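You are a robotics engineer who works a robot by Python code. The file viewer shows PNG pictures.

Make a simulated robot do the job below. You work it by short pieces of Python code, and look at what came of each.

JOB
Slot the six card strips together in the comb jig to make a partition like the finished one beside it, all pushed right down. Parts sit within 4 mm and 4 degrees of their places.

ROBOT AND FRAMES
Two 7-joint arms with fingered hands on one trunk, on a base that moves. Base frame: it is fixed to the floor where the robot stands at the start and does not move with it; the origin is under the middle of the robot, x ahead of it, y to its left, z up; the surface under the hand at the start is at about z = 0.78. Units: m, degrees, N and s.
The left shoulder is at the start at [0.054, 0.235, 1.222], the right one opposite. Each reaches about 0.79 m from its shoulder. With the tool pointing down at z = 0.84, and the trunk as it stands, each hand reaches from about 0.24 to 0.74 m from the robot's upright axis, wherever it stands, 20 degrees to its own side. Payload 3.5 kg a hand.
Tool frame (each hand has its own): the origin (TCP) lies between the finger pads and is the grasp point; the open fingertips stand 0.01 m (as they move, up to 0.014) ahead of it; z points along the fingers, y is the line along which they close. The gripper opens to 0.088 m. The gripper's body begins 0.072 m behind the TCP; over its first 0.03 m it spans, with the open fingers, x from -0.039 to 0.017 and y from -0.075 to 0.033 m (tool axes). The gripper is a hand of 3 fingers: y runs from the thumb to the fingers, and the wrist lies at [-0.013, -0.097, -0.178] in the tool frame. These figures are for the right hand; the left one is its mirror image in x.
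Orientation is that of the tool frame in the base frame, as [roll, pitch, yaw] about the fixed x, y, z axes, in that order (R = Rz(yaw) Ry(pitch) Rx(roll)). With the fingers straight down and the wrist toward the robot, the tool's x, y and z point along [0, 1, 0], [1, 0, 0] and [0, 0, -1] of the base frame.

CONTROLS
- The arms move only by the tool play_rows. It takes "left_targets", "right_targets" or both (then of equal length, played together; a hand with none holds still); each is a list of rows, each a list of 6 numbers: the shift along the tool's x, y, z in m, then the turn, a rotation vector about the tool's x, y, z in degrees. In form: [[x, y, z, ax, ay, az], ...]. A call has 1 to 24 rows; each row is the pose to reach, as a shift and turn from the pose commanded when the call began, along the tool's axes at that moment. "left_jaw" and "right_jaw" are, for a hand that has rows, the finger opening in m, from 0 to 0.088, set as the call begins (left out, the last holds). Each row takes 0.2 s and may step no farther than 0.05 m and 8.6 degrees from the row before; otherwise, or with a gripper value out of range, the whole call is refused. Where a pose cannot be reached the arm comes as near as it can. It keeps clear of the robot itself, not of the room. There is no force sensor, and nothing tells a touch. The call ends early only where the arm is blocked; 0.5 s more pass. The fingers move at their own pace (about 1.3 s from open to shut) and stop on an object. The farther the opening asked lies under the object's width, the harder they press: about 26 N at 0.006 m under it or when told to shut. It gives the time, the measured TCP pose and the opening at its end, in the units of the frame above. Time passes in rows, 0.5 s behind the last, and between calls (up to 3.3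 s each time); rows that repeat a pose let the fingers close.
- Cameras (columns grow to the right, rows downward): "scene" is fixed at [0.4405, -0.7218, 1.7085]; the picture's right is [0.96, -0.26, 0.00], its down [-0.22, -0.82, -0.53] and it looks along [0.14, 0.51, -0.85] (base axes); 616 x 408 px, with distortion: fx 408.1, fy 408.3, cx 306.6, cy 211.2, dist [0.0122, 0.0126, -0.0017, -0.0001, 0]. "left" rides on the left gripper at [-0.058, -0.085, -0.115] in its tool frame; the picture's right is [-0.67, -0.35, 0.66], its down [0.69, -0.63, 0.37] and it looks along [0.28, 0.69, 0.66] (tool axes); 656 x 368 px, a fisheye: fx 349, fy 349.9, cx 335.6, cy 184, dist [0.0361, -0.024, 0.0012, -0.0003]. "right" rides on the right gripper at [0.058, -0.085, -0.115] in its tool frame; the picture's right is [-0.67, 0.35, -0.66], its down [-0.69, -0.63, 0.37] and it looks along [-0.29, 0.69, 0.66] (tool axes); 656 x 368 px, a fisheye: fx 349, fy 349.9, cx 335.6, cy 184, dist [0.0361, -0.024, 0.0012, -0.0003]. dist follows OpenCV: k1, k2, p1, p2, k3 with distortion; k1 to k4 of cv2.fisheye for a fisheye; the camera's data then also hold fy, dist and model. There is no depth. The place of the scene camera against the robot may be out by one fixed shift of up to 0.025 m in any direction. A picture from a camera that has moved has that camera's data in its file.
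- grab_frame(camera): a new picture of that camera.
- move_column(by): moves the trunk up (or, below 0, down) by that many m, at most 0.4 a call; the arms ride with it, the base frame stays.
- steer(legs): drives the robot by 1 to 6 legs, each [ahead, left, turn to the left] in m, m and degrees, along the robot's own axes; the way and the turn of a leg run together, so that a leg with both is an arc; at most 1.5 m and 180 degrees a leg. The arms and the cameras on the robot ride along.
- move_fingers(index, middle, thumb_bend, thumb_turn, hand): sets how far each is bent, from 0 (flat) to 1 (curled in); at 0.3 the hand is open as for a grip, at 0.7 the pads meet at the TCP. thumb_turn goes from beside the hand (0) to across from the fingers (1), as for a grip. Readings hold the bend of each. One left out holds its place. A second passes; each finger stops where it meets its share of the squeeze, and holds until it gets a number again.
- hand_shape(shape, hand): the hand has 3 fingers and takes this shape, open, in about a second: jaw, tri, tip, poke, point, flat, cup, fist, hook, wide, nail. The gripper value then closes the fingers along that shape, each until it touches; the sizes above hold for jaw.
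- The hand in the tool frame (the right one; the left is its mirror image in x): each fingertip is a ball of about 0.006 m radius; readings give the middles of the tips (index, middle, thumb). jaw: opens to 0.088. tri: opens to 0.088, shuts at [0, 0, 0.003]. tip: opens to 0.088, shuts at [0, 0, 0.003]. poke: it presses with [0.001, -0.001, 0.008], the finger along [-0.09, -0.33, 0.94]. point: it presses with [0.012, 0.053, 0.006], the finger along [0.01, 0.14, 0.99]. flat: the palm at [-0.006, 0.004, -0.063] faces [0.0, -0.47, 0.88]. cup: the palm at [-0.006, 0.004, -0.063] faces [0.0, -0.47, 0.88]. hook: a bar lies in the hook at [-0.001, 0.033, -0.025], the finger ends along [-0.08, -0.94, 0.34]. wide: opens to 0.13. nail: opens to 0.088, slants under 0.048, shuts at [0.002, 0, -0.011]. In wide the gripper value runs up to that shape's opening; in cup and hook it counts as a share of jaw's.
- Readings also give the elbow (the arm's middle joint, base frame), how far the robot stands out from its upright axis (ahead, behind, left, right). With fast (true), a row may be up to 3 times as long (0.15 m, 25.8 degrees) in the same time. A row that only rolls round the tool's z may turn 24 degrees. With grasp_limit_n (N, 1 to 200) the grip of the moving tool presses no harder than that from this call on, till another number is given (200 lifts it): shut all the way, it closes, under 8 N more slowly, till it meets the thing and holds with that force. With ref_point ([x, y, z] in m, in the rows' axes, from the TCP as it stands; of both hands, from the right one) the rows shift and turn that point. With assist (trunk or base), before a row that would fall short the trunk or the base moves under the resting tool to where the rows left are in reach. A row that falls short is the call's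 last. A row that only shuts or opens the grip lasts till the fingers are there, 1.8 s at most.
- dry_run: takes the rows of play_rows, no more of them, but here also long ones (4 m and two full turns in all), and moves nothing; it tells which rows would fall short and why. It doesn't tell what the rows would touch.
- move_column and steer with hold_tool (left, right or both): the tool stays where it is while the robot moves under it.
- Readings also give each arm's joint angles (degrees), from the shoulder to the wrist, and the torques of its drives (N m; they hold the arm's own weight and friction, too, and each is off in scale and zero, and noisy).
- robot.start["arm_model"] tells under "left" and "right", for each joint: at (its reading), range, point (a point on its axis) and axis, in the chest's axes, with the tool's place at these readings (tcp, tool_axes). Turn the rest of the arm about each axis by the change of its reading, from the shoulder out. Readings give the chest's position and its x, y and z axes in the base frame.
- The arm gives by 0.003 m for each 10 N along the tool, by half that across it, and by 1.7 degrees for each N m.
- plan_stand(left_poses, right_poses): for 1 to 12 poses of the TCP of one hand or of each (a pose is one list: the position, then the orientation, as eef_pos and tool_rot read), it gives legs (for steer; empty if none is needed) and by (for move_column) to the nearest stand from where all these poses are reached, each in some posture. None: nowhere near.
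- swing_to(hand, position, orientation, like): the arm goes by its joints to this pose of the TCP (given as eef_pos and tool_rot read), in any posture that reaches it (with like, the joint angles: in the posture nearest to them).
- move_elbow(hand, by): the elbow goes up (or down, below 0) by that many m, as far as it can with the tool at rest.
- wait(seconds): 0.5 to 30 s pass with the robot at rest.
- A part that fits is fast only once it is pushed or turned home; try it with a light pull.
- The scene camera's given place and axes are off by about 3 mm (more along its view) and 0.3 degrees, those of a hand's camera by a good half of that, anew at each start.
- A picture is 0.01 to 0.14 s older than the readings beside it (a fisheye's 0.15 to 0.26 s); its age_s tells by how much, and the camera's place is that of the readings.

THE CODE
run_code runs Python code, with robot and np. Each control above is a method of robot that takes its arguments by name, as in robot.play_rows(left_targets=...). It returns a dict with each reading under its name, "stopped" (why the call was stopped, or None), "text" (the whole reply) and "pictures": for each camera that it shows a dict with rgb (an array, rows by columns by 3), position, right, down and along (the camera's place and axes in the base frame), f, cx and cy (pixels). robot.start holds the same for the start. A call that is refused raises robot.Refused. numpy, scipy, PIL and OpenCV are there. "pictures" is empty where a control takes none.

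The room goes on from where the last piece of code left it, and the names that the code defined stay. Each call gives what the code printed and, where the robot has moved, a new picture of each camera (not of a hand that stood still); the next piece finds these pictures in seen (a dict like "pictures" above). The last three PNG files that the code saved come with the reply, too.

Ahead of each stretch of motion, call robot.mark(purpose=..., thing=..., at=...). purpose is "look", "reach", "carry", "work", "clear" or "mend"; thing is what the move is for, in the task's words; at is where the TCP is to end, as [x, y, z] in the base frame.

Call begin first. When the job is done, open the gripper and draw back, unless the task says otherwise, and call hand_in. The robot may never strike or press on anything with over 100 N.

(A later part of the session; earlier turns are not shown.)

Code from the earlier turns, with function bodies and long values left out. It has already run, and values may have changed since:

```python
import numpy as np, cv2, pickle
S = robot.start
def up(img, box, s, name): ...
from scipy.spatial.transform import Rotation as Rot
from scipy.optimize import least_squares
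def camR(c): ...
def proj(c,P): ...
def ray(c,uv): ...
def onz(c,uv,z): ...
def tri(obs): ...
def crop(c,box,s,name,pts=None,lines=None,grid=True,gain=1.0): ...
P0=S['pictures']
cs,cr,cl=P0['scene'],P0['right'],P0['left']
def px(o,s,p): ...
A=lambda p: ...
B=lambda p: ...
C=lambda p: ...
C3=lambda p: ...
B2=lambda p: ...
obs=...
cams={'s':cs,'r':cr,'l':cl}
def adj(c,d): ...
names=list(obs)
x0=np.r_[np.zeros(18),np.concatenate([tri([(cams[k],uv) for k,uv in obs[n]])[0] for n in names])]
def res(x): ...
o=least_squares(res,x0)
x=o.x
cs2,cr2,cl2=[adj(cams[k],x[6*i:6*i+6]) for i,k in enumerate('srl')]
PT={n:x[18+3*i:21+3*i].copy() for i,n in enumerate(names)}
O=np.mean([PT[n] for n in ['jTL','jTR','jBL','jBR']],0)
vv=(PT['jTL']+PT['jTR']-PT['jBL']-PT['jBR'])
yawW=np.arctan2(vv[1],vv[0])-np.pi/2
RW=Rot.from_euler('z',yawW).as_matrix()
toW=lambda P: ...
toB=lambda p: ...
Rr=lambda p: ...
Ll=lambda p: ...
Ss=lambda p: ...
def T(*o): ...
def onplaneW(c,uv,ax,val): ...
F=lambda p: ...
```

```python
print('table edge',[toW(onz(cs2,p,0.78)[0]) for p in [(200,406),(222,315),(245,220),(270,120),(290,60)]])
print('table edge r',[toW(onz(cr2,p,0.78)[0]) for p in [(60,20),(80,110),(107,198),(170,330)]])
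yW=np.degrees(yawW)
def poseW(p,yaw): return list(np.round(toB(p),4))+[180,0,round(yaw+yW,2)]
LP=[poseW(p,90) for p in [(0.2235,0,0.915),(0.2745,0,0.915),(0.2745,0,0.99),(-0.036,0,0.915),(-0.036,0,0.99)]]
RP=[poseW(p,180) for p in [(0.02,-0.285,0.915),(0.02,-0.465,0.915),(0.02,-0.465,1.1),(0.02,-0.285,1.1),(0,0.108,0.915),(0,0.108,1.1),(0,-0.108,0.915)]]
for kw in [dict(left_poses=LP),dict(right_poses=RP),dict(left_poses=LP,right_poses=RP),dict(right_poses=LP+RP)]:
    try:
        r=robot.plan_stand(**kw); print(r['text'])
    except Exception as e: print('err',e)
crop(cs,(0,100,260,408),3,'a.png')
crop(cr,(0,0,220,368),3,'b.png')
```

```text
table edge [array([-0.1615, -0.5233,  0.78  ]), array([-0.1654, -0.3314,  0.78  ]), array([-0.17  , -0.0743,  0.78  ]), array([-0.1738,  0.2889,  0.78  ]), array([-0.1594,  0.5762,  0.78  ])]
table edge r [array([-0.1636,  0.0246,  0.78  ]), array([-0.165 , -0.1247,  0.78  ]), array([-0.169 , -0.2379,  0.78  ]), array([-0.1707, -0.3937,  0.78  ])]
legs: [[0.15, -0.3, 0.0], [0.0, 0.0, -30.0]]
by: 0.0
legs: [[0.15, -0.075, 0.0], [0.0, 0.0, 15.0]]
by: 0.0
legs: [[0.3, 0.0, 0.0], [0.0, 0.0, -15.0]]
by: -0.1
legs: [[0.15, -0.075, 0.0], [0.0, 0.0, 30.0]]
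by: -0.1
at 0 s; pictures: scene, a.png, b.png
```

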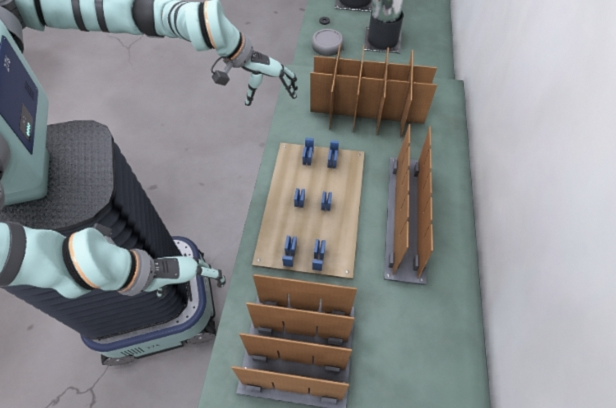

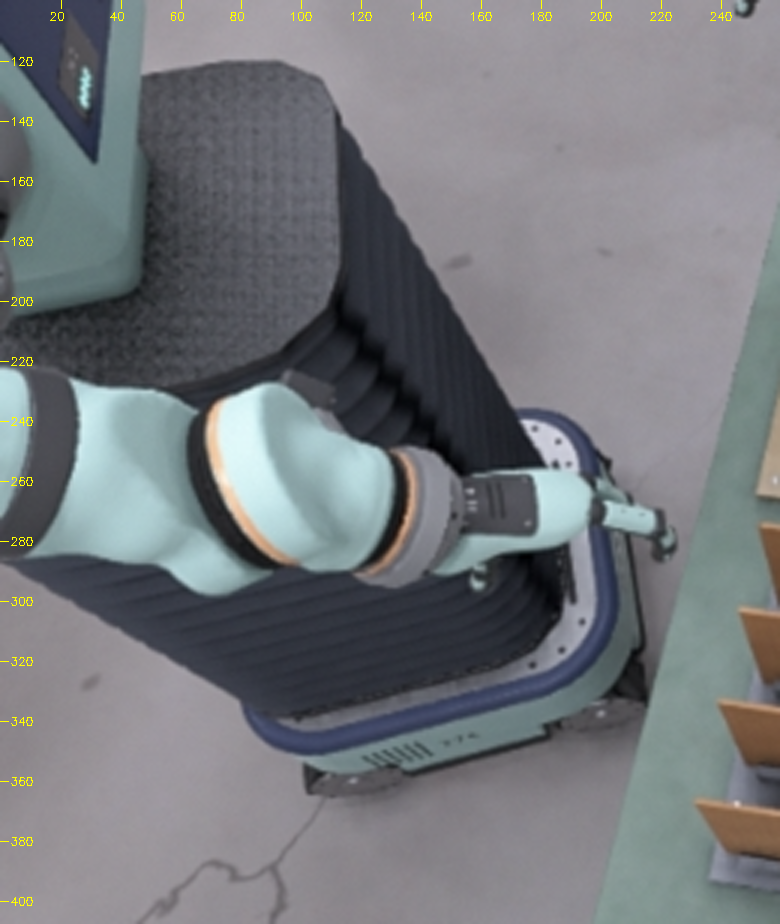

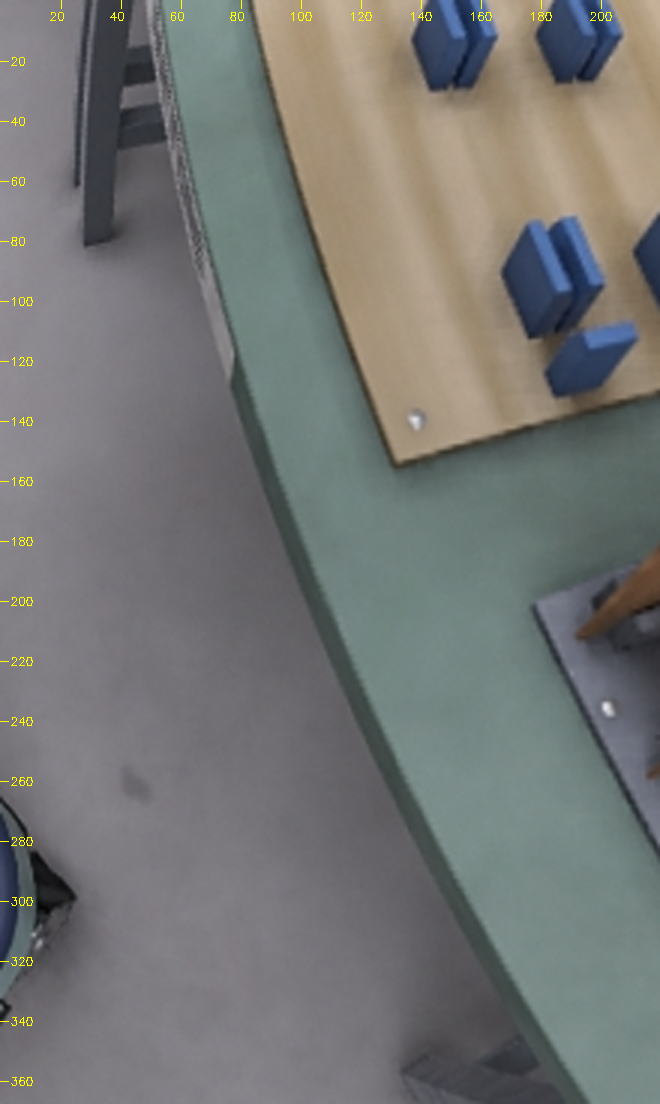

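```python
for z in [0.15,0.25]: print(z,[onz(cs2,p,z)[0] for p in [(205,290),(195,243),(195,325),(100,350),(82,337)]])
print('wheel',onz(cs2,(215,330),0.05), onz(cr2,(25,299),0.05))
for z in [0.85,0.95]: print(z,[onz(cs2,p,z)[0] for p in [(113,140),(113,195),(95,220),(90,120)]])
print('legs',toW(onz(cr2,(32,80),0)[0]),toW(onz(cr2,(134,356),0)[0]))
AM=S['arm_model']
def fk(h,q,full=False):
    m=AM[h]; R=np.eye(3); t=np.zeros(3); pts=[]; axs=[]
    for i in range(7):
        a=np.array(m['axis'][i]); a=a/np.linalg.norm(a); p=np.array(m['point'][i])
        pts.append(R@p+t); axs.append(R@a)
        Ri=Rot.from_rotvec(a*np.radians(q[i]-m['at'][i])).as_matrix()
        t=R@(p-Ri@p)+t; R=R@Ri
    P=R@np.array(m['tcp'])+t; Rt=R@np.array(m['tool_axes']).T
    return (P,Rt,np.array(pts),np.array(axs)) if full else (P,Rt)
Rch=np.array(S['chest axes']).T; pch=np.array(S['chest position'])
for h in ['left','right']:
    P,Rt=fk(h,S[h+'_joint angles']); print(h,Rch@P+pch,S[h+'_eef_pos'])
def RWtool(yaw,tilt=0): return RW@Rot.from_euler('xyz',[180,0,yaw],degrees=True).as_matrix()@Rot.from_euler('x',tilt,degrees=True).as_matrix()
def ik(h,P,Rt,q0,stand,dz=0):
    pW,hd=stand; Rb=Rot.from_euler('z',hd,degrees=True).as_matrix(); pb=toB([pW[0],pW[1],0])
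    Rc=Rb@Rch; pc=pb+Rb@(pch-[0.004,-0.002,0])+[0,0,dz]
    Pl=Rc.T@(P-pc); Rl=Rc.T@Rt; rg=np.array(AM[h]['range'])
    def f(q):
        p,R=fk(h,q); return np.r_[(p-Pl)*1000,Rot.from_matrix(Rl.T@R).as_rotvec()*200,(q-q0)*0.003]
    o=least_squares(f,np.clip(q0,rg[:,0]+3.1,rg[:,1]-3.1),bounds=(rg[:,0]+3,rg[:,1]-3))
    return o.x,np.linalg.norm(o.fun[:6])
LW=[(0.2235,0,0.915),(0.2745,0,0.915),(0.2745,0,0.99),(-0.036,0,0.915),(-0.036,0,0.99)]
RWp=[(0.02,-0.285,0.915),(0.02,-0.465,0.915),(0.02,-0.465,1.1),(0.02,-0.285,1.1),(0,0.108,1.1),(0,0.108,0.915),(0,-0.108,0.915)]
np.set_printoptions(precision=1,suppress=True)
for stand,dz in [(((-0.46,-0.125),-23.8),0),(((-0.46,-0.125),-23.8),-0.05),(((-0.46,-0.16),-23.8),0),(((-0.47,-0.125),-10),0)]:
    print(stand,dz)
    for h,L,yw in [('left',LW,90),('right',RWp,180)]:
        q=np.array(S[h+'_joint angles'])
        for p in L:
            q,e=ik(h,toB(p),RWtool(yw),q,stand,dz); print(' ',h,p,q,round(e,1))
np.set_printoptions(precision=4,suppress=True)
```

```text
0.15 [array([ 0.2201, -0.0316,  0.15  ]), array([0.2085, 0.191 , 0.15  ]), array([ 0.1637, -0.1619,  0.15  ]), array([-0.1848, -0.1607,  0.15  ]), array([-0.2488, -0.0935,  0.15  ])]
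0.25 [array([ 0.235 , -0.0751,  0.25  ]), array([0.2242, 0.1332, 0.25  ]), array([ 0.1822, -0.1971,  0.25  ]), array([-0.1438, -0.196 ,  0.25  ]), array([-0.2038, -0.1331,  0.25  ])]
wheel [[ 0.2204 -0.1686  0.05  ]] [[ 0.2184 -0.188   0.05  ]]
0.85 [array([0.1422, 0.1654, 0.85  ]), array([ 0.1368, -0.0227,  0.85  ]), array([ 0.0929, -0.0867,  0.85  ]), array([0.0819, 0.2593, 0.85  ])]
0.95 [array([0.1784, 0.0635, 0.95  ]), array([ 0.1737, -0.1028,  0.95  ]), array([ 0.1349, -0.1593,  0.95  ]), array([0.1251, 0.1464, 0.95  ])]
legs [-0.1194  0.5063  0.    ] [-0.1301 -0.499   0.    ]
left [ 0.5565 -0.0456  1.0944] [0.5583, -0.0472, 1.0915]
right [ 0.3286 -0.4085  1.0499] [0.331, -0.4114, 1.0465]
((-0.46, -0.125), -23.8) 0
  left (0.2235, 0, 0.915) [ 70.2  22.4 -50.8  46.9  58.1 -67.5  57.7] 0.0
  left (0.2745, 0, 0.915) [ 84.6  11.2 -90.9  11.3 100.8 -43.9  35.7] 16.1
  left (0.2745, 0, 0.99) [ 91.7  13.2 -91.9  11.2 109.3 -53.6  35.1] 6.5
  left (-0.036, 0, 0.915) [ 71.5  54.  -84.8 125.2  60.6 -93.2 124.9] 0.0
  left (-0.036, 0, 0.99) [ 81.   58.7 -80.7 130.3  75.  -97.1 125. ] 0.0
  right (0.02, -0.285, 0.915) [  85.9   58.7 -102.2   88.3  -53.1   46.3   94. ] 0.0
  right (0.02, -0.465, 0.915) [  78.1   72.1 -100.3   74.   -49.8   68.7   61.2] 0.0
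  right (0.02, -0.465, 1.1) [ 98.7  82.2 -98.9  79.  -59.6  89.6  69. ] 0.0
  right (0.02, -0.285, 1.1) [103.4  68.5 -95.8  93.2 -57.8  67.2 101.1] 0.0
  right (0, 0.108, 1.1) [115.1   4.4 -93.3  46.9 -56.4  59.9 127.2] 0.0
  right (0, 0.108, 0.915) [ 95.   -6.8 -98.1  36.3 -59.   47.7 120.8] 0.0
  right (0, -0.108, 0.915) [  93.3   35.9 -104.    86.3  -61.1   33.1  125. ] 0.0
((-0.46, -0.125), -23.8) -0.05
  left (0.2235, 0, 0.915) [ 72.2  24.7 -46.8  52.3  61.1 -76.3  59.8] 0.0
  left (0.2745, 0, 0.915) [ 89.2  12.5 -89.7  11.2 104.9 -50.7  35.2] 8.8
  left (0.2745, 0, 0.99) [ 96.3  14.6 -91.6  11.2 112.9 -59.5  35.3] 4.2
  left (-0.036, 0, 0.915) [ 83.4  57.5 -88.6 129.   69.2 -91.8 127.1] 0.0
  left (-0.036, 0, 0.99) [ 93.2  62.2 -84.2 131.6  83.7 -93.9 124.3] 0.0
  right (0.02, -0.285, 0.915) [ 89.1  62.6 -98.2  91.8 -57.7  51.9  98.4] 0.0
  right (0.02, -0.465, 0.915) [ 82.   76.3 -97.6  77.8 -54.2  73.5  65.2] 0.0
  right (0.02, -0.465, 1.1) [102.7  82.5 -95.9  76.3 -63.8  98.   69.4] 0.0
  right (0.02, -0.285, 1.1) [106.3  69.3 -91.5  90.7 -60.2  75.3 101.8] 0.0
  right (0, 0.108, 1.1) [118.6   4.7 -89.4  42.8 -59.2  67.7 125.5] 0.0
  right (0, 0.108, 0.915) [100.2  -1.9 -95.1  43.8 -62.3  49.6 126.5] 0.0
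  right (0, -0.108, 0.915) [  96.8   39.6 -100.    89.9  -64.7   38.6  128.6] 0.0
((-0.46, -0.16), -23.8) 0
  left (0.2235, 0, 0.915) [ 67.8  26.5 -48.6  49.9  59.1 -67.5  54.7] 0.0
  left (0.2745, 0, 0.915) [ 83.8  14.3 -90.5  11.3 104.2 -43.8  30.5] 12.3
  left (0.2745, 0, 0.99) [ 90.8  16.4 -91.7  11.2 112.1 -53.7  30.4] 2.8
  left (-0.036, 0, 0.915) [ 66.2  60.4 -80.6 127.3  58.2 -89.7 118.6] 0.0
  left (-0.036, 0, 0.99) [ 75.6  65.4 -76.6 132.4  73.  -94.  118.5] 0.0
  right (0.02, -0.285, 0.915) [  89.9   53.9 -106.4   88.4  -49.3   41.5   97.4] 0.0
  right (0.02, -0.465, 0.915) [  81.9   70.5 -104.3   78.7  -46.9   62.4   66.5] 0.0
  right (0.02, -0.465, 1.1) [ 103.    80.5 -103.2   83.5  -55.9   83.2   74.7] 0.0
  right (0.02, -0.285, 1.1) [ 107.9   64.  -100.6   93.3  -53.5   61.9  104.5] 0.0
  right (0, 0.108, 1.1) [116.5  -8.3 -96.5  26.  -50.9  67.9 118.3] 0.0
  right (0, 0.108, 0.915) [ 93.  -20.  -90.4  13.9 -64.9  56.1 111.5] 6.8
  right (0, -0.108, 0.915) [ 91.4  30.9 -99.4  82.2 -68.7  36.2 130.8] 0.0
((-0.47, -0.125), -10) 0
  left (0.2235, 0, 0.915) [ 87.9  -2.1 -91.2  11.3  97.  -41.4  36.4] 30.0
  left (0.2745, 0, 0.915) [ 87.5  -1.4 -92.9  11.2  93.9 -34.3  36.8] 71.0
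  left (0.2745, 0, 0.99) [ 94.1   0.2 -90.5  11.3 100.6 -42.3  34.8] 59.9
  left (-0.036, 0, 0.915) [ 81.3  37.8 -89.3 110.2  61.5 -81.8 113.5] 0.0
  left (-0.036, 0, 0.99) [ 89.8  42.  -85.4 115.   73.9 -85.6 112.8] 0.0
  right (0.02, -0.285, 0.915) [ 69.   79.6 -87.1 100.4 -64.5  45.4 102.5] 0.0
  right (0.02, -0.465, 0.915) [ 57.7  92.5 -84.4  84.7 -50.1  65.2  62.2] 0.0
  right (0.02, -0.465, 1.1) [ 73.1 104.5 -74.3  88.9 -63.8  90.9  71.4] 0.0
  right (0.02, -0.285, 1.1) [ 80.7  89.6 -71.2 104.7 -70.4  72.2 109.2] 0.0
  right (0, 0.108, 1.1) [102.8  25.8 -79.7  68.9 -85.4  61.4 147.5] 0.0
  right (0, 0.108, 0.915) [ 85.2  17.4 -85.5  62.5 -90.8  45.5 146.6] 0.0
  right (0, -0.108, 0.915) [ 76.3  56.3 -86.5 100.  -90.7  40.3 143.4] 0.0
at 0 s; pictures: none, as the robot has not moved
```

```python
np.set_printoptions(precision=0,suppress=True)
for stand,dz in [(((-0.42,-0.125),-23.8),0),(((-0.42,-0.125),-27),0),(((-0.415,-0.15),-23.8),0),(((-0.42,-0.125),-23.8),-0.05)]:
    print(stand,dz)
    for h,L,yw in [('left',LW,90),('right',RWp,180)]:
        q=np.array(S[h+'_joint angles'])
        for p in L:
            q,e=ik(h,toB(p),RWtool(yw),q,stand,dz); print(' ',h,p,q,round(e,1))
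np.set_printoptions(precision=4,suppress=True)
```

```text
((-0.42, -0.125), -23.8) 0
  left (0.2235, 0, 0.915) [ 64.  28. -49.  66.  57. -77.  68.] 0.0
  left (0.2745, 0, 0.915) [ 72.  20. -49.  40.  58. -65.  53.] 0.0
  left (0.2745, 0, 0.99) [ 76.  24. -46.  48.  63. -77.  57.] 0.0
  left (-0.036, 0, 0.915) [  34.   39.  -47.  132.   59. -123.  109.] 0.0
  left (-0.036, 0, 0.99) [  48.   44.  -46.  137.   83. -136.  126.] 0.0
  right (0.02, -0.285, 0.915) [  86.   64. -103.  100.  -58.   40.  102.] 0.0
  right (0.02, -0.465, 0.915) [  77.   79. -100.   86.  -51.   63.   65.] 0.0
  right (0.02, -0.465, 1.1) [ 97.  90. -95.  91. -61.  87.  74.] 0.0
  right (0.02, -0.285, 1.1) [102.  74. -93. 104. -61.  64. 108.] 0.0
  right (0, 0.108, 1.1) [116.  10. -92.  62. -62.  52. 141.] 0.0
  right (0, 0.108, 0.915) [  97.   -1. -100.   55.  -66.   38.  139.] 0.0
  right (0, -0.108, 0.915) [  96.   38. -107.   97.  -69.   26.  140.] 0.0
((-0.42, -0.125), -27) 0
  left (0.2235, 0, 0.915) [ 60.  33. -48.  71.  57. -80.  71.] 0.0
  left (0.2745, 0, 0.915) [ 68.  26. -48.  48.  57. -69.  58.] 0.0
  left (0.2745, 0, 0.99) [ 72.  29. -45.  55.  64. -80.  61.] 0.0
  left (-0.036, 0, 0.915) [  32.   42.  -46.  135.   59. -124.  112.] 0.0
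  left (-0.036, 0, 0.99) [  47.   48.  -46.  140.   85. -137.  130.] 0.0
  right (0.02, -0.285, 0.915) [  89.   59. -105.   96.  -54.   41.   99.] 0.0
  right (0.02, -0.465, 0.915) [  80.   74. -103.   83.  -50.   64.   64.] 0.0
  right (0.02, -0.465, 1.1) [ 101.   84. -100.   87.  -59.   86.   72.] 0.0
  right (0.02, -0.285, 1.1) [106.  69. -97. 101. -57.  63. 105.] 0.0
  right (0, 0.108, 1.1) [119.   5. -94.  57. -55.  53. 135.] 0.0
  right (0, 0.108, 0.915) [  99.   -6. -102.   49.  -58.   39.  132.] 0.0
  right (0, -0.108, 0.915) [  98.   34. -109.   93.  -61.   26.  132.] 0.0
((-0.415, -0.15), -23.8) 0
  left (0.2235, 0, 0.915) [ 61.  32. -48.  69.  57. -78.  67.] 0.0
  left (0.2745, 0, 0.915) [ 69.  24. -48.  46.  58. -66.  53.] 0.0
  left (0.2745, 0, 0.99) [ 73.  28. -45.  53.  64. -78.  57.] 0.0
  left (-0.036, 0, 0.915) [  32.   45.  -46.  135.   58. -118.  107.] 0.0
  left (-0.036, 0, 0.99) [  45.   50.  -44.  140.   82. -130.  122.] 0.0
  right (0.02, -0.285, 0.915) [  91.   60. -110.  101.  -52.   34.  104.] 0.0
  right (0.02, -0.465, 0.915) [  82.   78. -107.   91.  -47.   57.   69.] 0.0
  right (0.02, -0.465, 1.1) [ 103.   89. -102.   95.  -58.   81.   78.] 0.0
  right (0.02, -0.285, 1.1) [ 108.   71. -100.  106.  -57.   58.  111.] 0.0
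  right (0, 0.108, 1.1) [120.   4. -96.  56. -54.  52. 137.] 0.0
  right (0, 0.108, 0.915) [ 100.   -7. -103.   47.  -57.   38.  134.] 0.0
  right (0, -0.108, 0.915) [ 101.   33. -113.   95.  -59.   20.  139.] 0.0
((-0.42, -0.125), -23.8) -0.05
  left (0.2235, 0, 0.915) [ 66.  30. -45.  70.  61. -86.  70.] 0.0
  left (0.2745, 0, 0.915) [ 74.  22. -45.  46.  60. -74.  56.] 0.0
  left (0.2745, 0, 0.99) [ 79.  25. -42.  50.  66. -84.  58.] 0.0
  left (-0.036, 0, 0.915) [  53.   50.  -58.  136.   74. -122.  125.] 0.0
  left (-0.036, 0, 0.99) [  67.   55.  -55.  139.   94. -127.  133.] 0.0
  right (0.02, -0.285, 0.915) [ 87.  68. -96. 103. -64.  48. 107.] 0.0
  right (0.02, -0.465, 0.915) [ 79.  84. -95.  89. -56.  69.  70.] 0.0
  right (0.02, -0.465, 1.1) [ 99.  90. -89.  88. -66.  96.  75.] 0.0
  right (0.02, -0.285, 1.1) [103.  75. -85. 102. -64.  73. 109.] 0.0
  right (0, 0.108, 1.1) [119.  10. -86.  59. -66.  61. 140.] 0.0
  right (0, 0.108, 0.915) [101.   3. -95.  60. -72.  42. 143.] 0.0
  right (0, -0.108, 0.915) [  97.   43. -100.  101.  -75.   34.  143.] 0.0
at 0 s; pictures: none, as the robot has not moved
```

```python
FR=[]  # all frames
def keep(tag,pics):
    for k,c in pics.items(): FR.append((tag,k,c))
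keep('start',P0)
tgt=toB([-0.425,-0.125,0])[:2]; cur=np.array(S['robot x, y, heading'])
th=np.radians(yW-cur[2]); d=tgt-cur[:2]
a=-(np.radians(cur[2])+th/2); leg=np.array([[np.cos(a),-np.sin(a)],[np.sin(a),np.cos(a)]])@d/(np.sin(th/2)/(th/2))
print(tgt,leg,np.degrees(th))
robot.mark(purpose='reach',thing='first long card strip',at=list(toB([0.13,-0.17,1.09])))
r=robot.steer(legs=[[float(leg[0]),float(leg[1]),float(np.degrees(th))]])
print(r['text']); last=r
```

```text
[ 0.1896 -0.0835] [ 0.2001 -0.041 ] -23.635240604327514
time: 2.2
left_eef_pos: [0.6822, -0.3487, 1.0908]
left_tool_rot: [-179.9, -0.1, 66.4]
left_gripper_width: 0.0875
left_shape: jaw
left_bend: [0.3, 0.3, 0.3, 0.97]
left_fingertips: [[-0.0055, 0.0488, 0.0024], [0.0084, 0.0495, 0.0025], [0.0002, -0.0494, 0.0006]]
left_joint angles: [80.6, 13.8, -43.6, 79.4, 76.0, -123.5, 103.3]
left_joint torques: [14.24, 4.35, 3.26, 3.35, -0.38, -0.24, 0.12]
left_elbow: [0.5903, -0.0288, 1.1596]
right_eef_pos: [0.3286, -0.5907, 1.0469]
right_tool_rot: [-179.9, -0.1, 66.5]
right_gripper_width: 0.0879
right_shape: jaw
right_bend: [0.3, 0.3, 0.3, 0.97]
right_fingertips: [[0.0053, 0.0488, 0.0022], [-0.0092, 0.0491, 0.003], [0.0002, -0.05, 0.0016]]
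right_joint angles: [10.3, 145.8, -40.0, 137.6, 35.6, -5.7, 99.1]
right_joint torques: [3.22, 10.91, 1.84, -2.33, 0.03, -0.22, 0.03]
right_elbow: [0.0622, -0.4873, 1.4469]
trunk travel left (down, up): [-0.285, 0.17]
robot x, y, heading: [0.1885, -0.0811, -23.6]
stands out: [0.624, 0.261, 0.3, 0.501]
chest position: [0.1848, -0.082, 1.2102]
chest axes: [[0.9138, -0.3981, -0.0809], [0.3995, 0.9167, 0.0019], [0.0735, -0.034, 0.9967]]
at 2 s; pictures: scene, right, left
```

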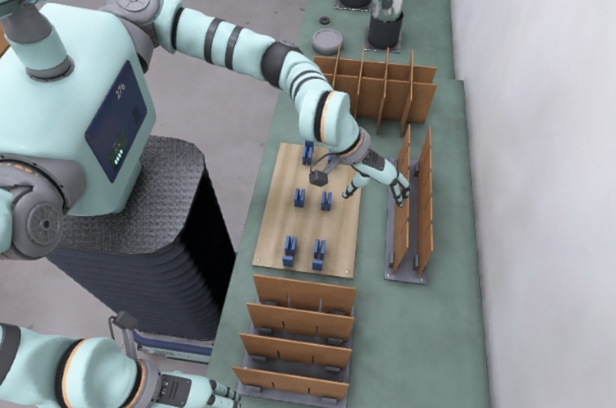

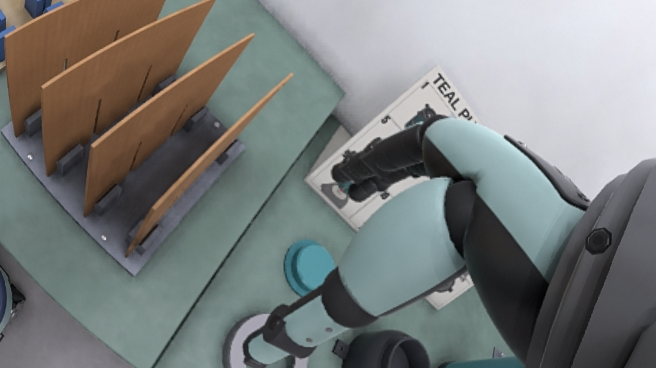

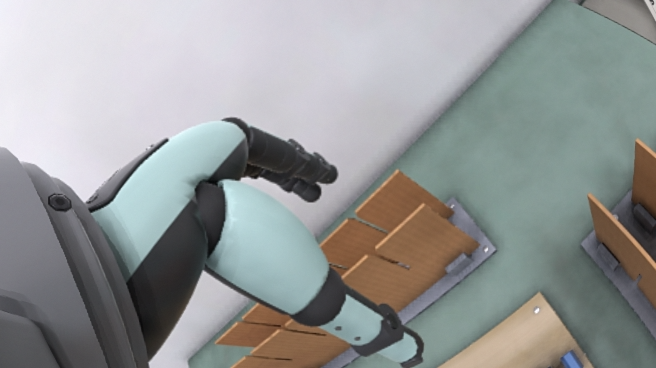

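```python
def grab(k):
    r=robot.grab_frame(camera=k); global last; last=r
    return r['pictures'][k]
g={k:grab(k) for k in ['scene','left','right']}
print(last.keys())
keep('drive',g)
def seg(a,b,n=12): return np.linspace(a,b,n)
H=0.15
def strip_outline(L,slots,up,t=0.0,ch=0.0055,chd=0.006,w=0.0022):
    # 2D outline (s,h): h from 0 (bottom) to H
    pts=[(-L/2,0 if up else H),(-L/2,H if up else 0)]
    for s in slots:
        for ds,dh in [(-ch,0),(-w,chd),(-w,H/2),(w,H/2),(w,chd),(ch,0)]:
            pts.append((s+ds,H-dh if up else dh))
    pts+=[(L/2,H if up else 0),(L/2,0 if up else H),pts[0]]
    return np.array(pts)
LO=strip_outline(0.354,[-0.108,-0.036,0.036,0.108],True); SO=strip_outline(0.21,[-0.036,0.036],False)
def dens(P,n=8): return np.concatenate([seg(P[i],P[i+1],n) for i in range(len(P)-1)])
def longW(u,v=0,z=0.787): return dens(np.c_[np.full(len(LO),u),LO[:,0]+v,LO[:,1]+z])
def shortW(u,v,z=0.787): return dens(np.c_[SO[:,0]+u,np.full(len(SO),v),SO[:,1]+z])
scr=[(a*0.11,b*0.185,0.7885) for a in(-1,1) for b in (-1,1)]
def overlay(c,box,s,name,Ls,pts=scr):
    return crop(c,box,s,name,lines=[proj(c,toB(L)) for L in Ls],pts=proj(c,toB(pts)) if pts is not None else None)
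M0=[longW(0.2235),longW(0.2745)]+[shortW(0.0205,v) for v in(-.285,-.345,-.405,-.465)]
overlay(g['right'],(0,0,320,290),4,'a.png',M0)
overlay(g['left'],(300,120,656,368),4,'b.png',M0)
```

```text
dict_keys(['stopped', 'text', 'taken', 'pictures'])
at 2 s; pictures: a.png, b.png
```

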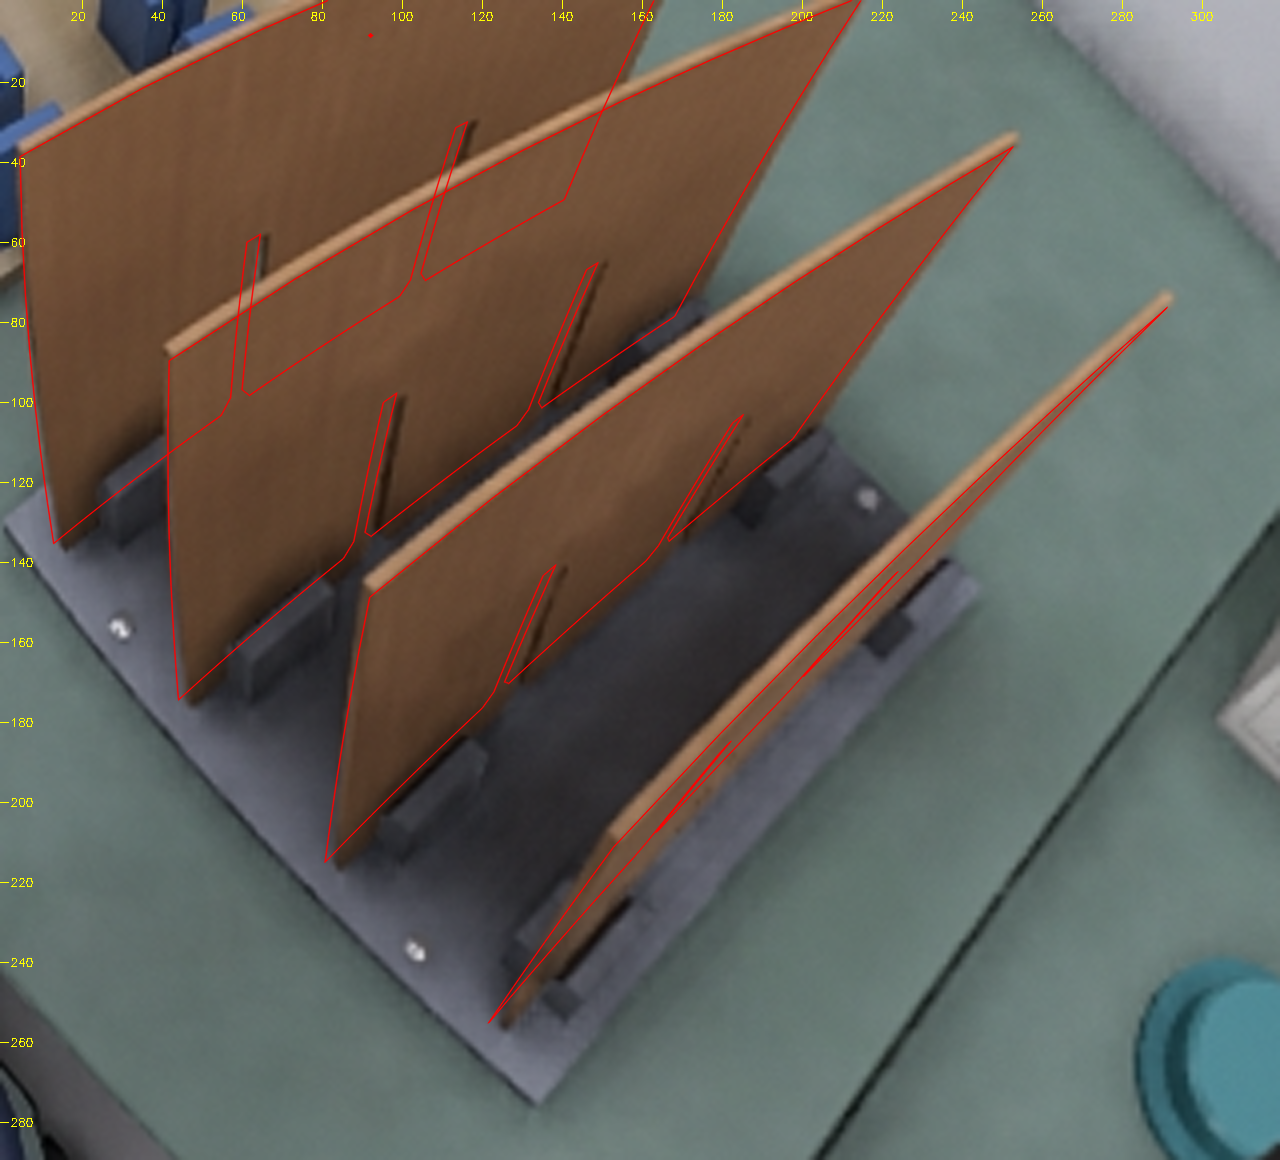

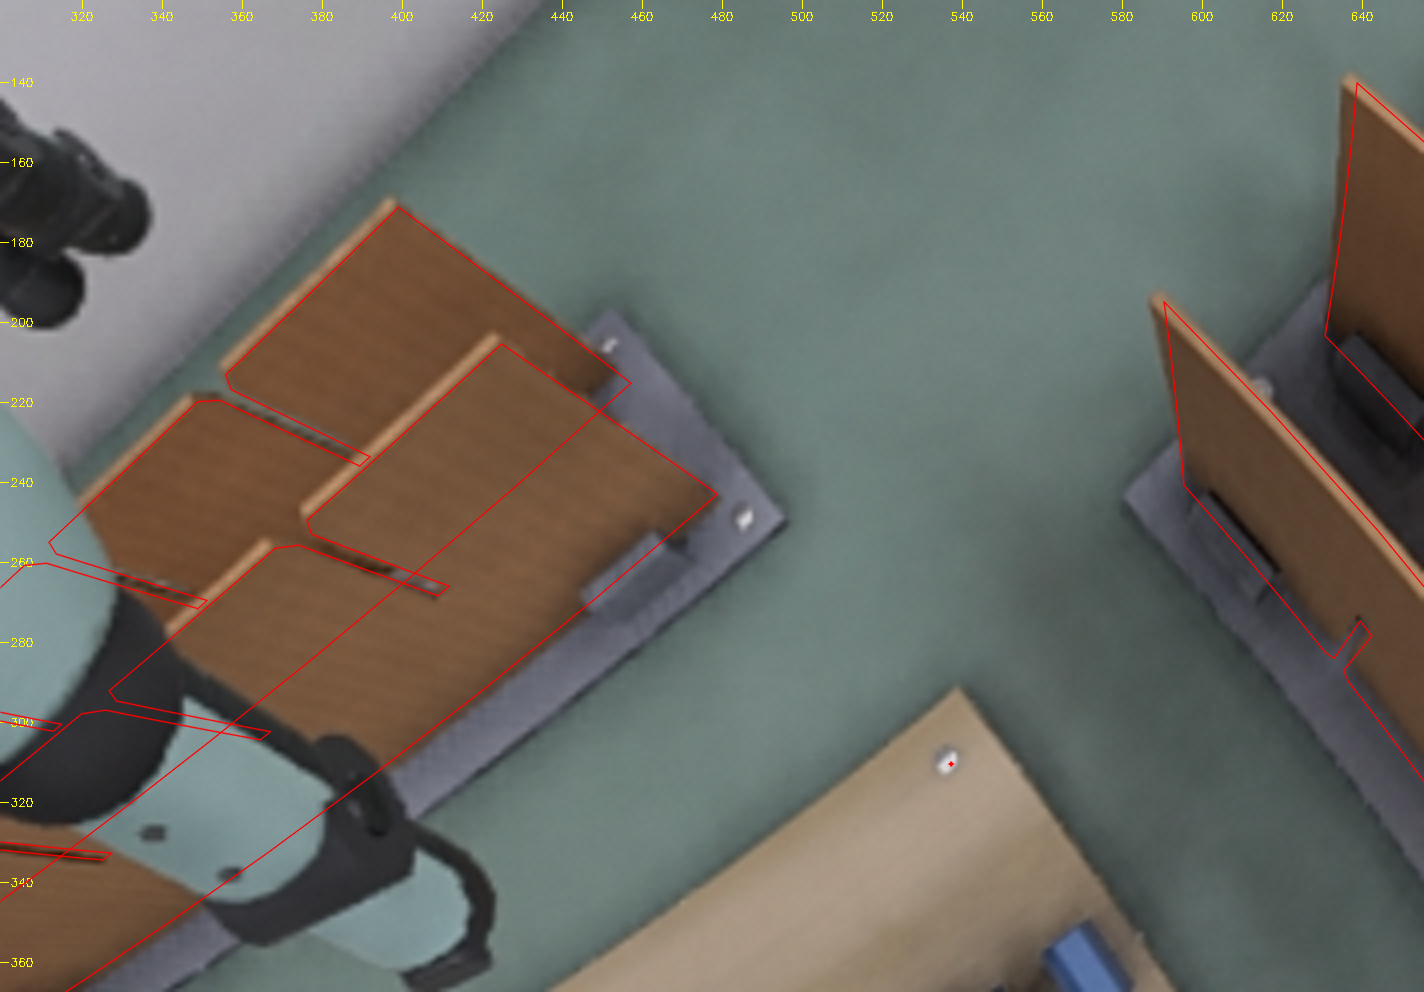

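```python
from scipy.interpolate import CubicSpline
def Rrpy(a): return Rot.from_euler('xyz',a,degrees=True).as_matrix()
def meas(r,h): return np.array(r[h+'_eef_pos'],float),Rrpy(r[h+'_tool_rot'])
RD=r
CMD={h:meas(RD,h) for h in ['left','right']}
def rel(h,P,R):
    P0_,R0=CMD[h]; return [float(x) for x in np.r_[R0.T@(P-P0_),np.degrees(Rot.from_matrix(R0.T@R).as_rotvec())]]
def ease(n,k=0.25):
    # trapezoid-like speed profile, n samples in (0,1]
    t=(np.arange(n*20)+0.5)/(n*20); v=np.minimum(1,np.minimum(t,1-t)/k); v=np.sin(v*np.pi/2)**1.2
    s=np.cumsum(v); return (s/s[-1])[19::20]
def path(h,wpsW,Rend,n,blend=0.03,k=0.25,rot=(0,1)):
    P0_,R0=CMD[h]; pts=[P0_]+[toB(p) for p in wpsW]
    D=[pts[0]]
    for i in range(1,len(pts)-1):
        a,b,c=pts[i-1],pts[i],pts[i+1]
        bl=blend[i-1] if isinstance(blend,(list,tuple)) else blend
        la=min(bl,np.linalg.norm(b-a)*(1 if i==1 else .5)); lc=min(bl,np.linalg.norm(c-b)*(1 if i==len(pts)-2 else .5))
        p0=b+(a-b)/np.linalg.norm(a-b)*la; p2=b+(c-b)/np.linalg.norm(c-b)*lc
        for t in np.linspace(0,1,12): D.append((1-t)**2*p0+2*t*(1-t)*b+t*t*p2)
    D.append(pts[-1]); D=np.array(D); L=np.r_[0,np.cumsum(np.linalg.norm(np.diff(D,axis=0),axis=1)+1e-9)]
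    out=[]; rv=Rot.from_matrix(R0.T@Rend).as_rotvec()
    for s in ease(n,k):
        P=np.array([np.interp(s*L[-1],L,D[:,j]) for j in range(3)])
        sr=np.clip((s-rot[0])/(rot[1]-rot[0]),0,1)
        out.append((P,R0@Rot.from_rotvec(rv*sr).as_matrix()))
    return out
def rows(h,poses): return [rel(h,P,R) for P,R in poses]
def showW(r,h):
    P,R=meas(r,h); Pc,Rc=CMD[h]
    print(h,'W',toW(P),'rpyW',Rot.from_matrix(RW.T@R@np.diag([1,-1,-1])).as_euler('xyz',degrees=True).round(2),'err mm',((P-Pc)@RW*1000).round(1),'rot err(W)',(np.degrees(Rot.from_matrix(R@Rc.T).as_rotvec())@RW).round(2),'w',r[h+'_gripper_width'],'q',r[h+'_joint angles'])
def play(left=None,right=None,**kw):
    global RD
    a={}
    if left is not None: a['left_targets']=rows('left',left)
    if right is not None: a['right_targets']=rows('right',right)
    r=robot.play_rows(**a,**kw); RD=r
    for h,p in(('left',left),('right',right)):
        if p is not None: CMD[h]=p[-1]
    print('t',r['time'],'stopped',r['stopped'],'chest z',r['chest position'][2])
    for h in('left','right'): showW(r,h)
    return r
def dry(left=None,right=None):
    a={}
    if left is not None: a['left_targets']=rows('left',left)
    if right is not None: a['right_targets']=rows('right',right)
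    print(robot.dry_run(**a)['text'])
pl=path('left',[(0.2235,0,0.975)],RWtool(90),15)
pr=path('right',[(0.02,-0.31,1.03)],RWtool(180),15)
print(np.array(rows('right',pr)))
dry(pl,pr)
```

```text
[[  0.0029   0.0015   0.0002  -0.      -0.0021  -1.1729]
 [  0.0126   0.0065   0.001   -0.      -0.0089  -5.0991]
 [  0.0281   0.0144   0.0022  -0.0001  -0.0198 -11.3326]
 [  0.0463   0.0238   0.0036  -0.0001  -0.0327 -18.6918]
 [  0.0648   0.0333   0.005   -0.0001  -0.0458 -26.1605]
 [  0.0833   0.0429   0.0064  -0.0002  -0.0589 -33.6292]
 [  0.1018   0.0524   0.0078  -0.0002  -0.0719 -41.0979]
 [  0.1203   0.0619   0.0093  -0.0002  -0.085  -48.5667]
 [  0.1388   0.0714   0.0107  -0.0003  -0.0981 -56.0354]
 [  0.1573   0.0809   0.0121  -0.0003  -0.1112 -63.5041]
 [  0.1758   0.0904   0.0135  -0.0004  -0.1242 -70.9729]
 [  0.194    0.0998   0.0149  -0.0004  -0.1371 -78.332 ]
 [  0.2095   0.1078   0.0161  -0.0004  -0.148  -84.5656]
 [  0.2192   0.1128   0.0169  -0.0005  -0.1549 -88.4917]
 [  0.2221   0.1143   0.0171  -0.0005  -0.157  -89.6646]]
every row is in reach
left fingertips at the last pose, as now bent (base frame): [[0.874, -0.253, 0.975], [0.881, -0.241, 0.974], [0.786, -0.209, 0.976]]
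right fingertips at the last pose, as now bent (base frame): [[0.536, -0.383, 1.03], [0.549, -0.388, 1.029], [0.5, -0.476, 1.031]]
at 2 s; pictures: scene
```

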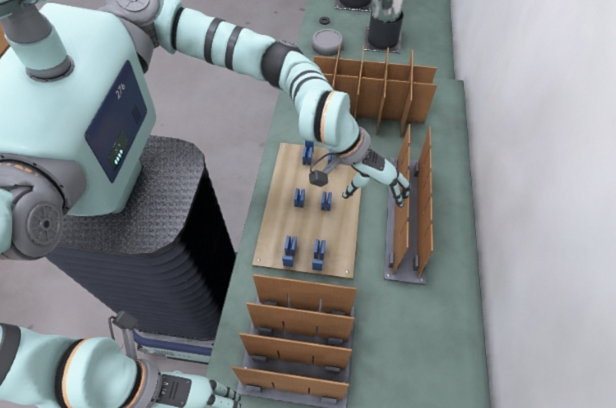

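```python
robot.mark(purpose='reach',thing='first long card strip (left hand); right hand toward the short strips',at=list(toB([0.2235,0,0.975])))
r=play(pl,pr,left_jaw=0.036,right_jaw=0.04)
print(r['left_fingertips'],r['right_fingertips'])
```

```text
t 7.2 stopped None chest z 1.2074
left W [0.2199 0.0014 0.9762] rpyW [ 0.   -0.1  90.24] err mm [-3.6  1.4  1.2] rot err(W) [0.1  0.   0.24] w 0.0358 q [65.6, 29.1, -41.8, 71.7, 61.2, -90.1, 70.2]
right W [ 0.018  -0.3086  1.0333] rpyW [  -0.      0.2  -179.86] err mm [-2.   1.4  3.3] rot err(W) [ 0.   -0.2   0.14] w 0.0386 q [54.8, 63.5, -38.5, 104.2, 132.2, -89.6, -17.7]
[[-0.0048, 0.0246, 0.0033], [0.009, 0.0242, 0.0032], [-0.0005, -0.0249, 0.0019]] [[0.0048, 0.0257, 0.0034], [-0.0097, 0.0261, 0.0037], [-0.0001, -0.0268, 0.003]]
at 7 s; pictures: scene, right, left
```

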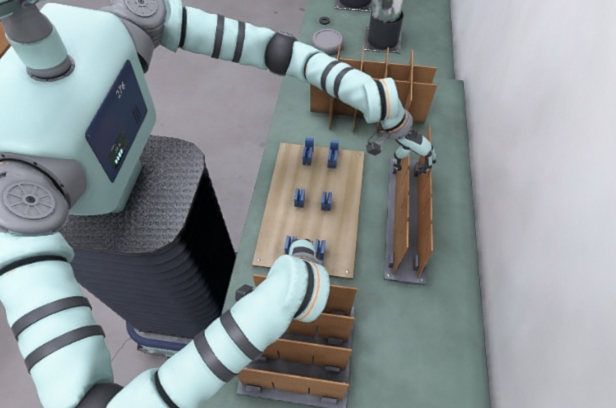

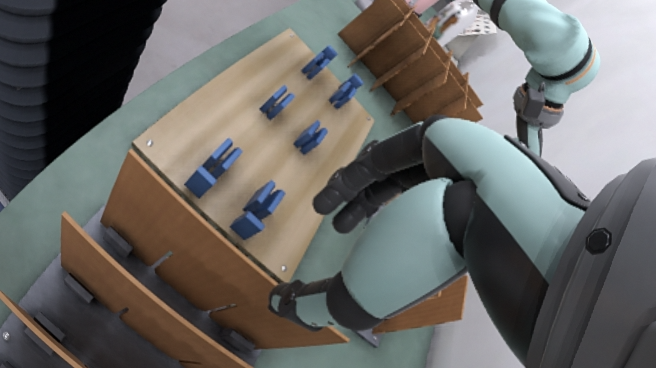

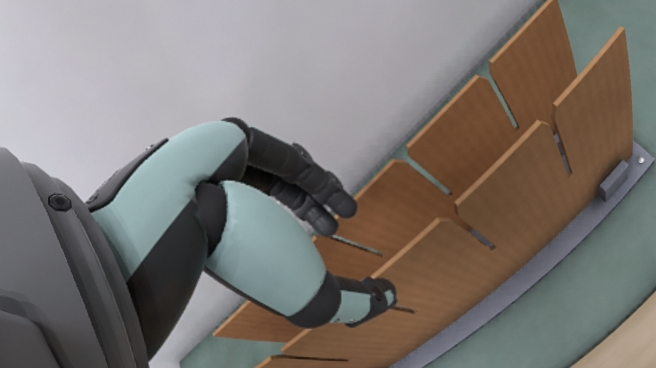

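```python
g={k:grab(k) for k in ['scene','left','right']}
print(last['taken'])
for k in('left','right'): print(g[k]['position'],seen[k]['position'],g[k]['along'],seen[k]['along'],g[k]['age_s'])
keep('hover1',g)
overlay(g['right'],(120,10,400,290),5,'a.png',M0)
overlay(g['left'],(330,0,656,320),4,'b.png',M0[:2])
overlay(g['left'],(190,200,460,368),5,'c.png',M0[:2])
```

```text
[ 0.7302 -0.2491  1.0941] [ 0.7302 -0.2491  1.0941] [ 0.7498 -0.0127 -0.6615] [ 0.7498 -0.0127 -0.6615] 0.167
[ 0.4354 -0.4838  1.1467] [ 0.4354 -0.4838  1.1467] [ 0.5402  0.522  -0.66  ] [ 0.5402  0.522  -0.66  ] 0.174
at 7 s; pictures: a.png, b.png, c.png
```

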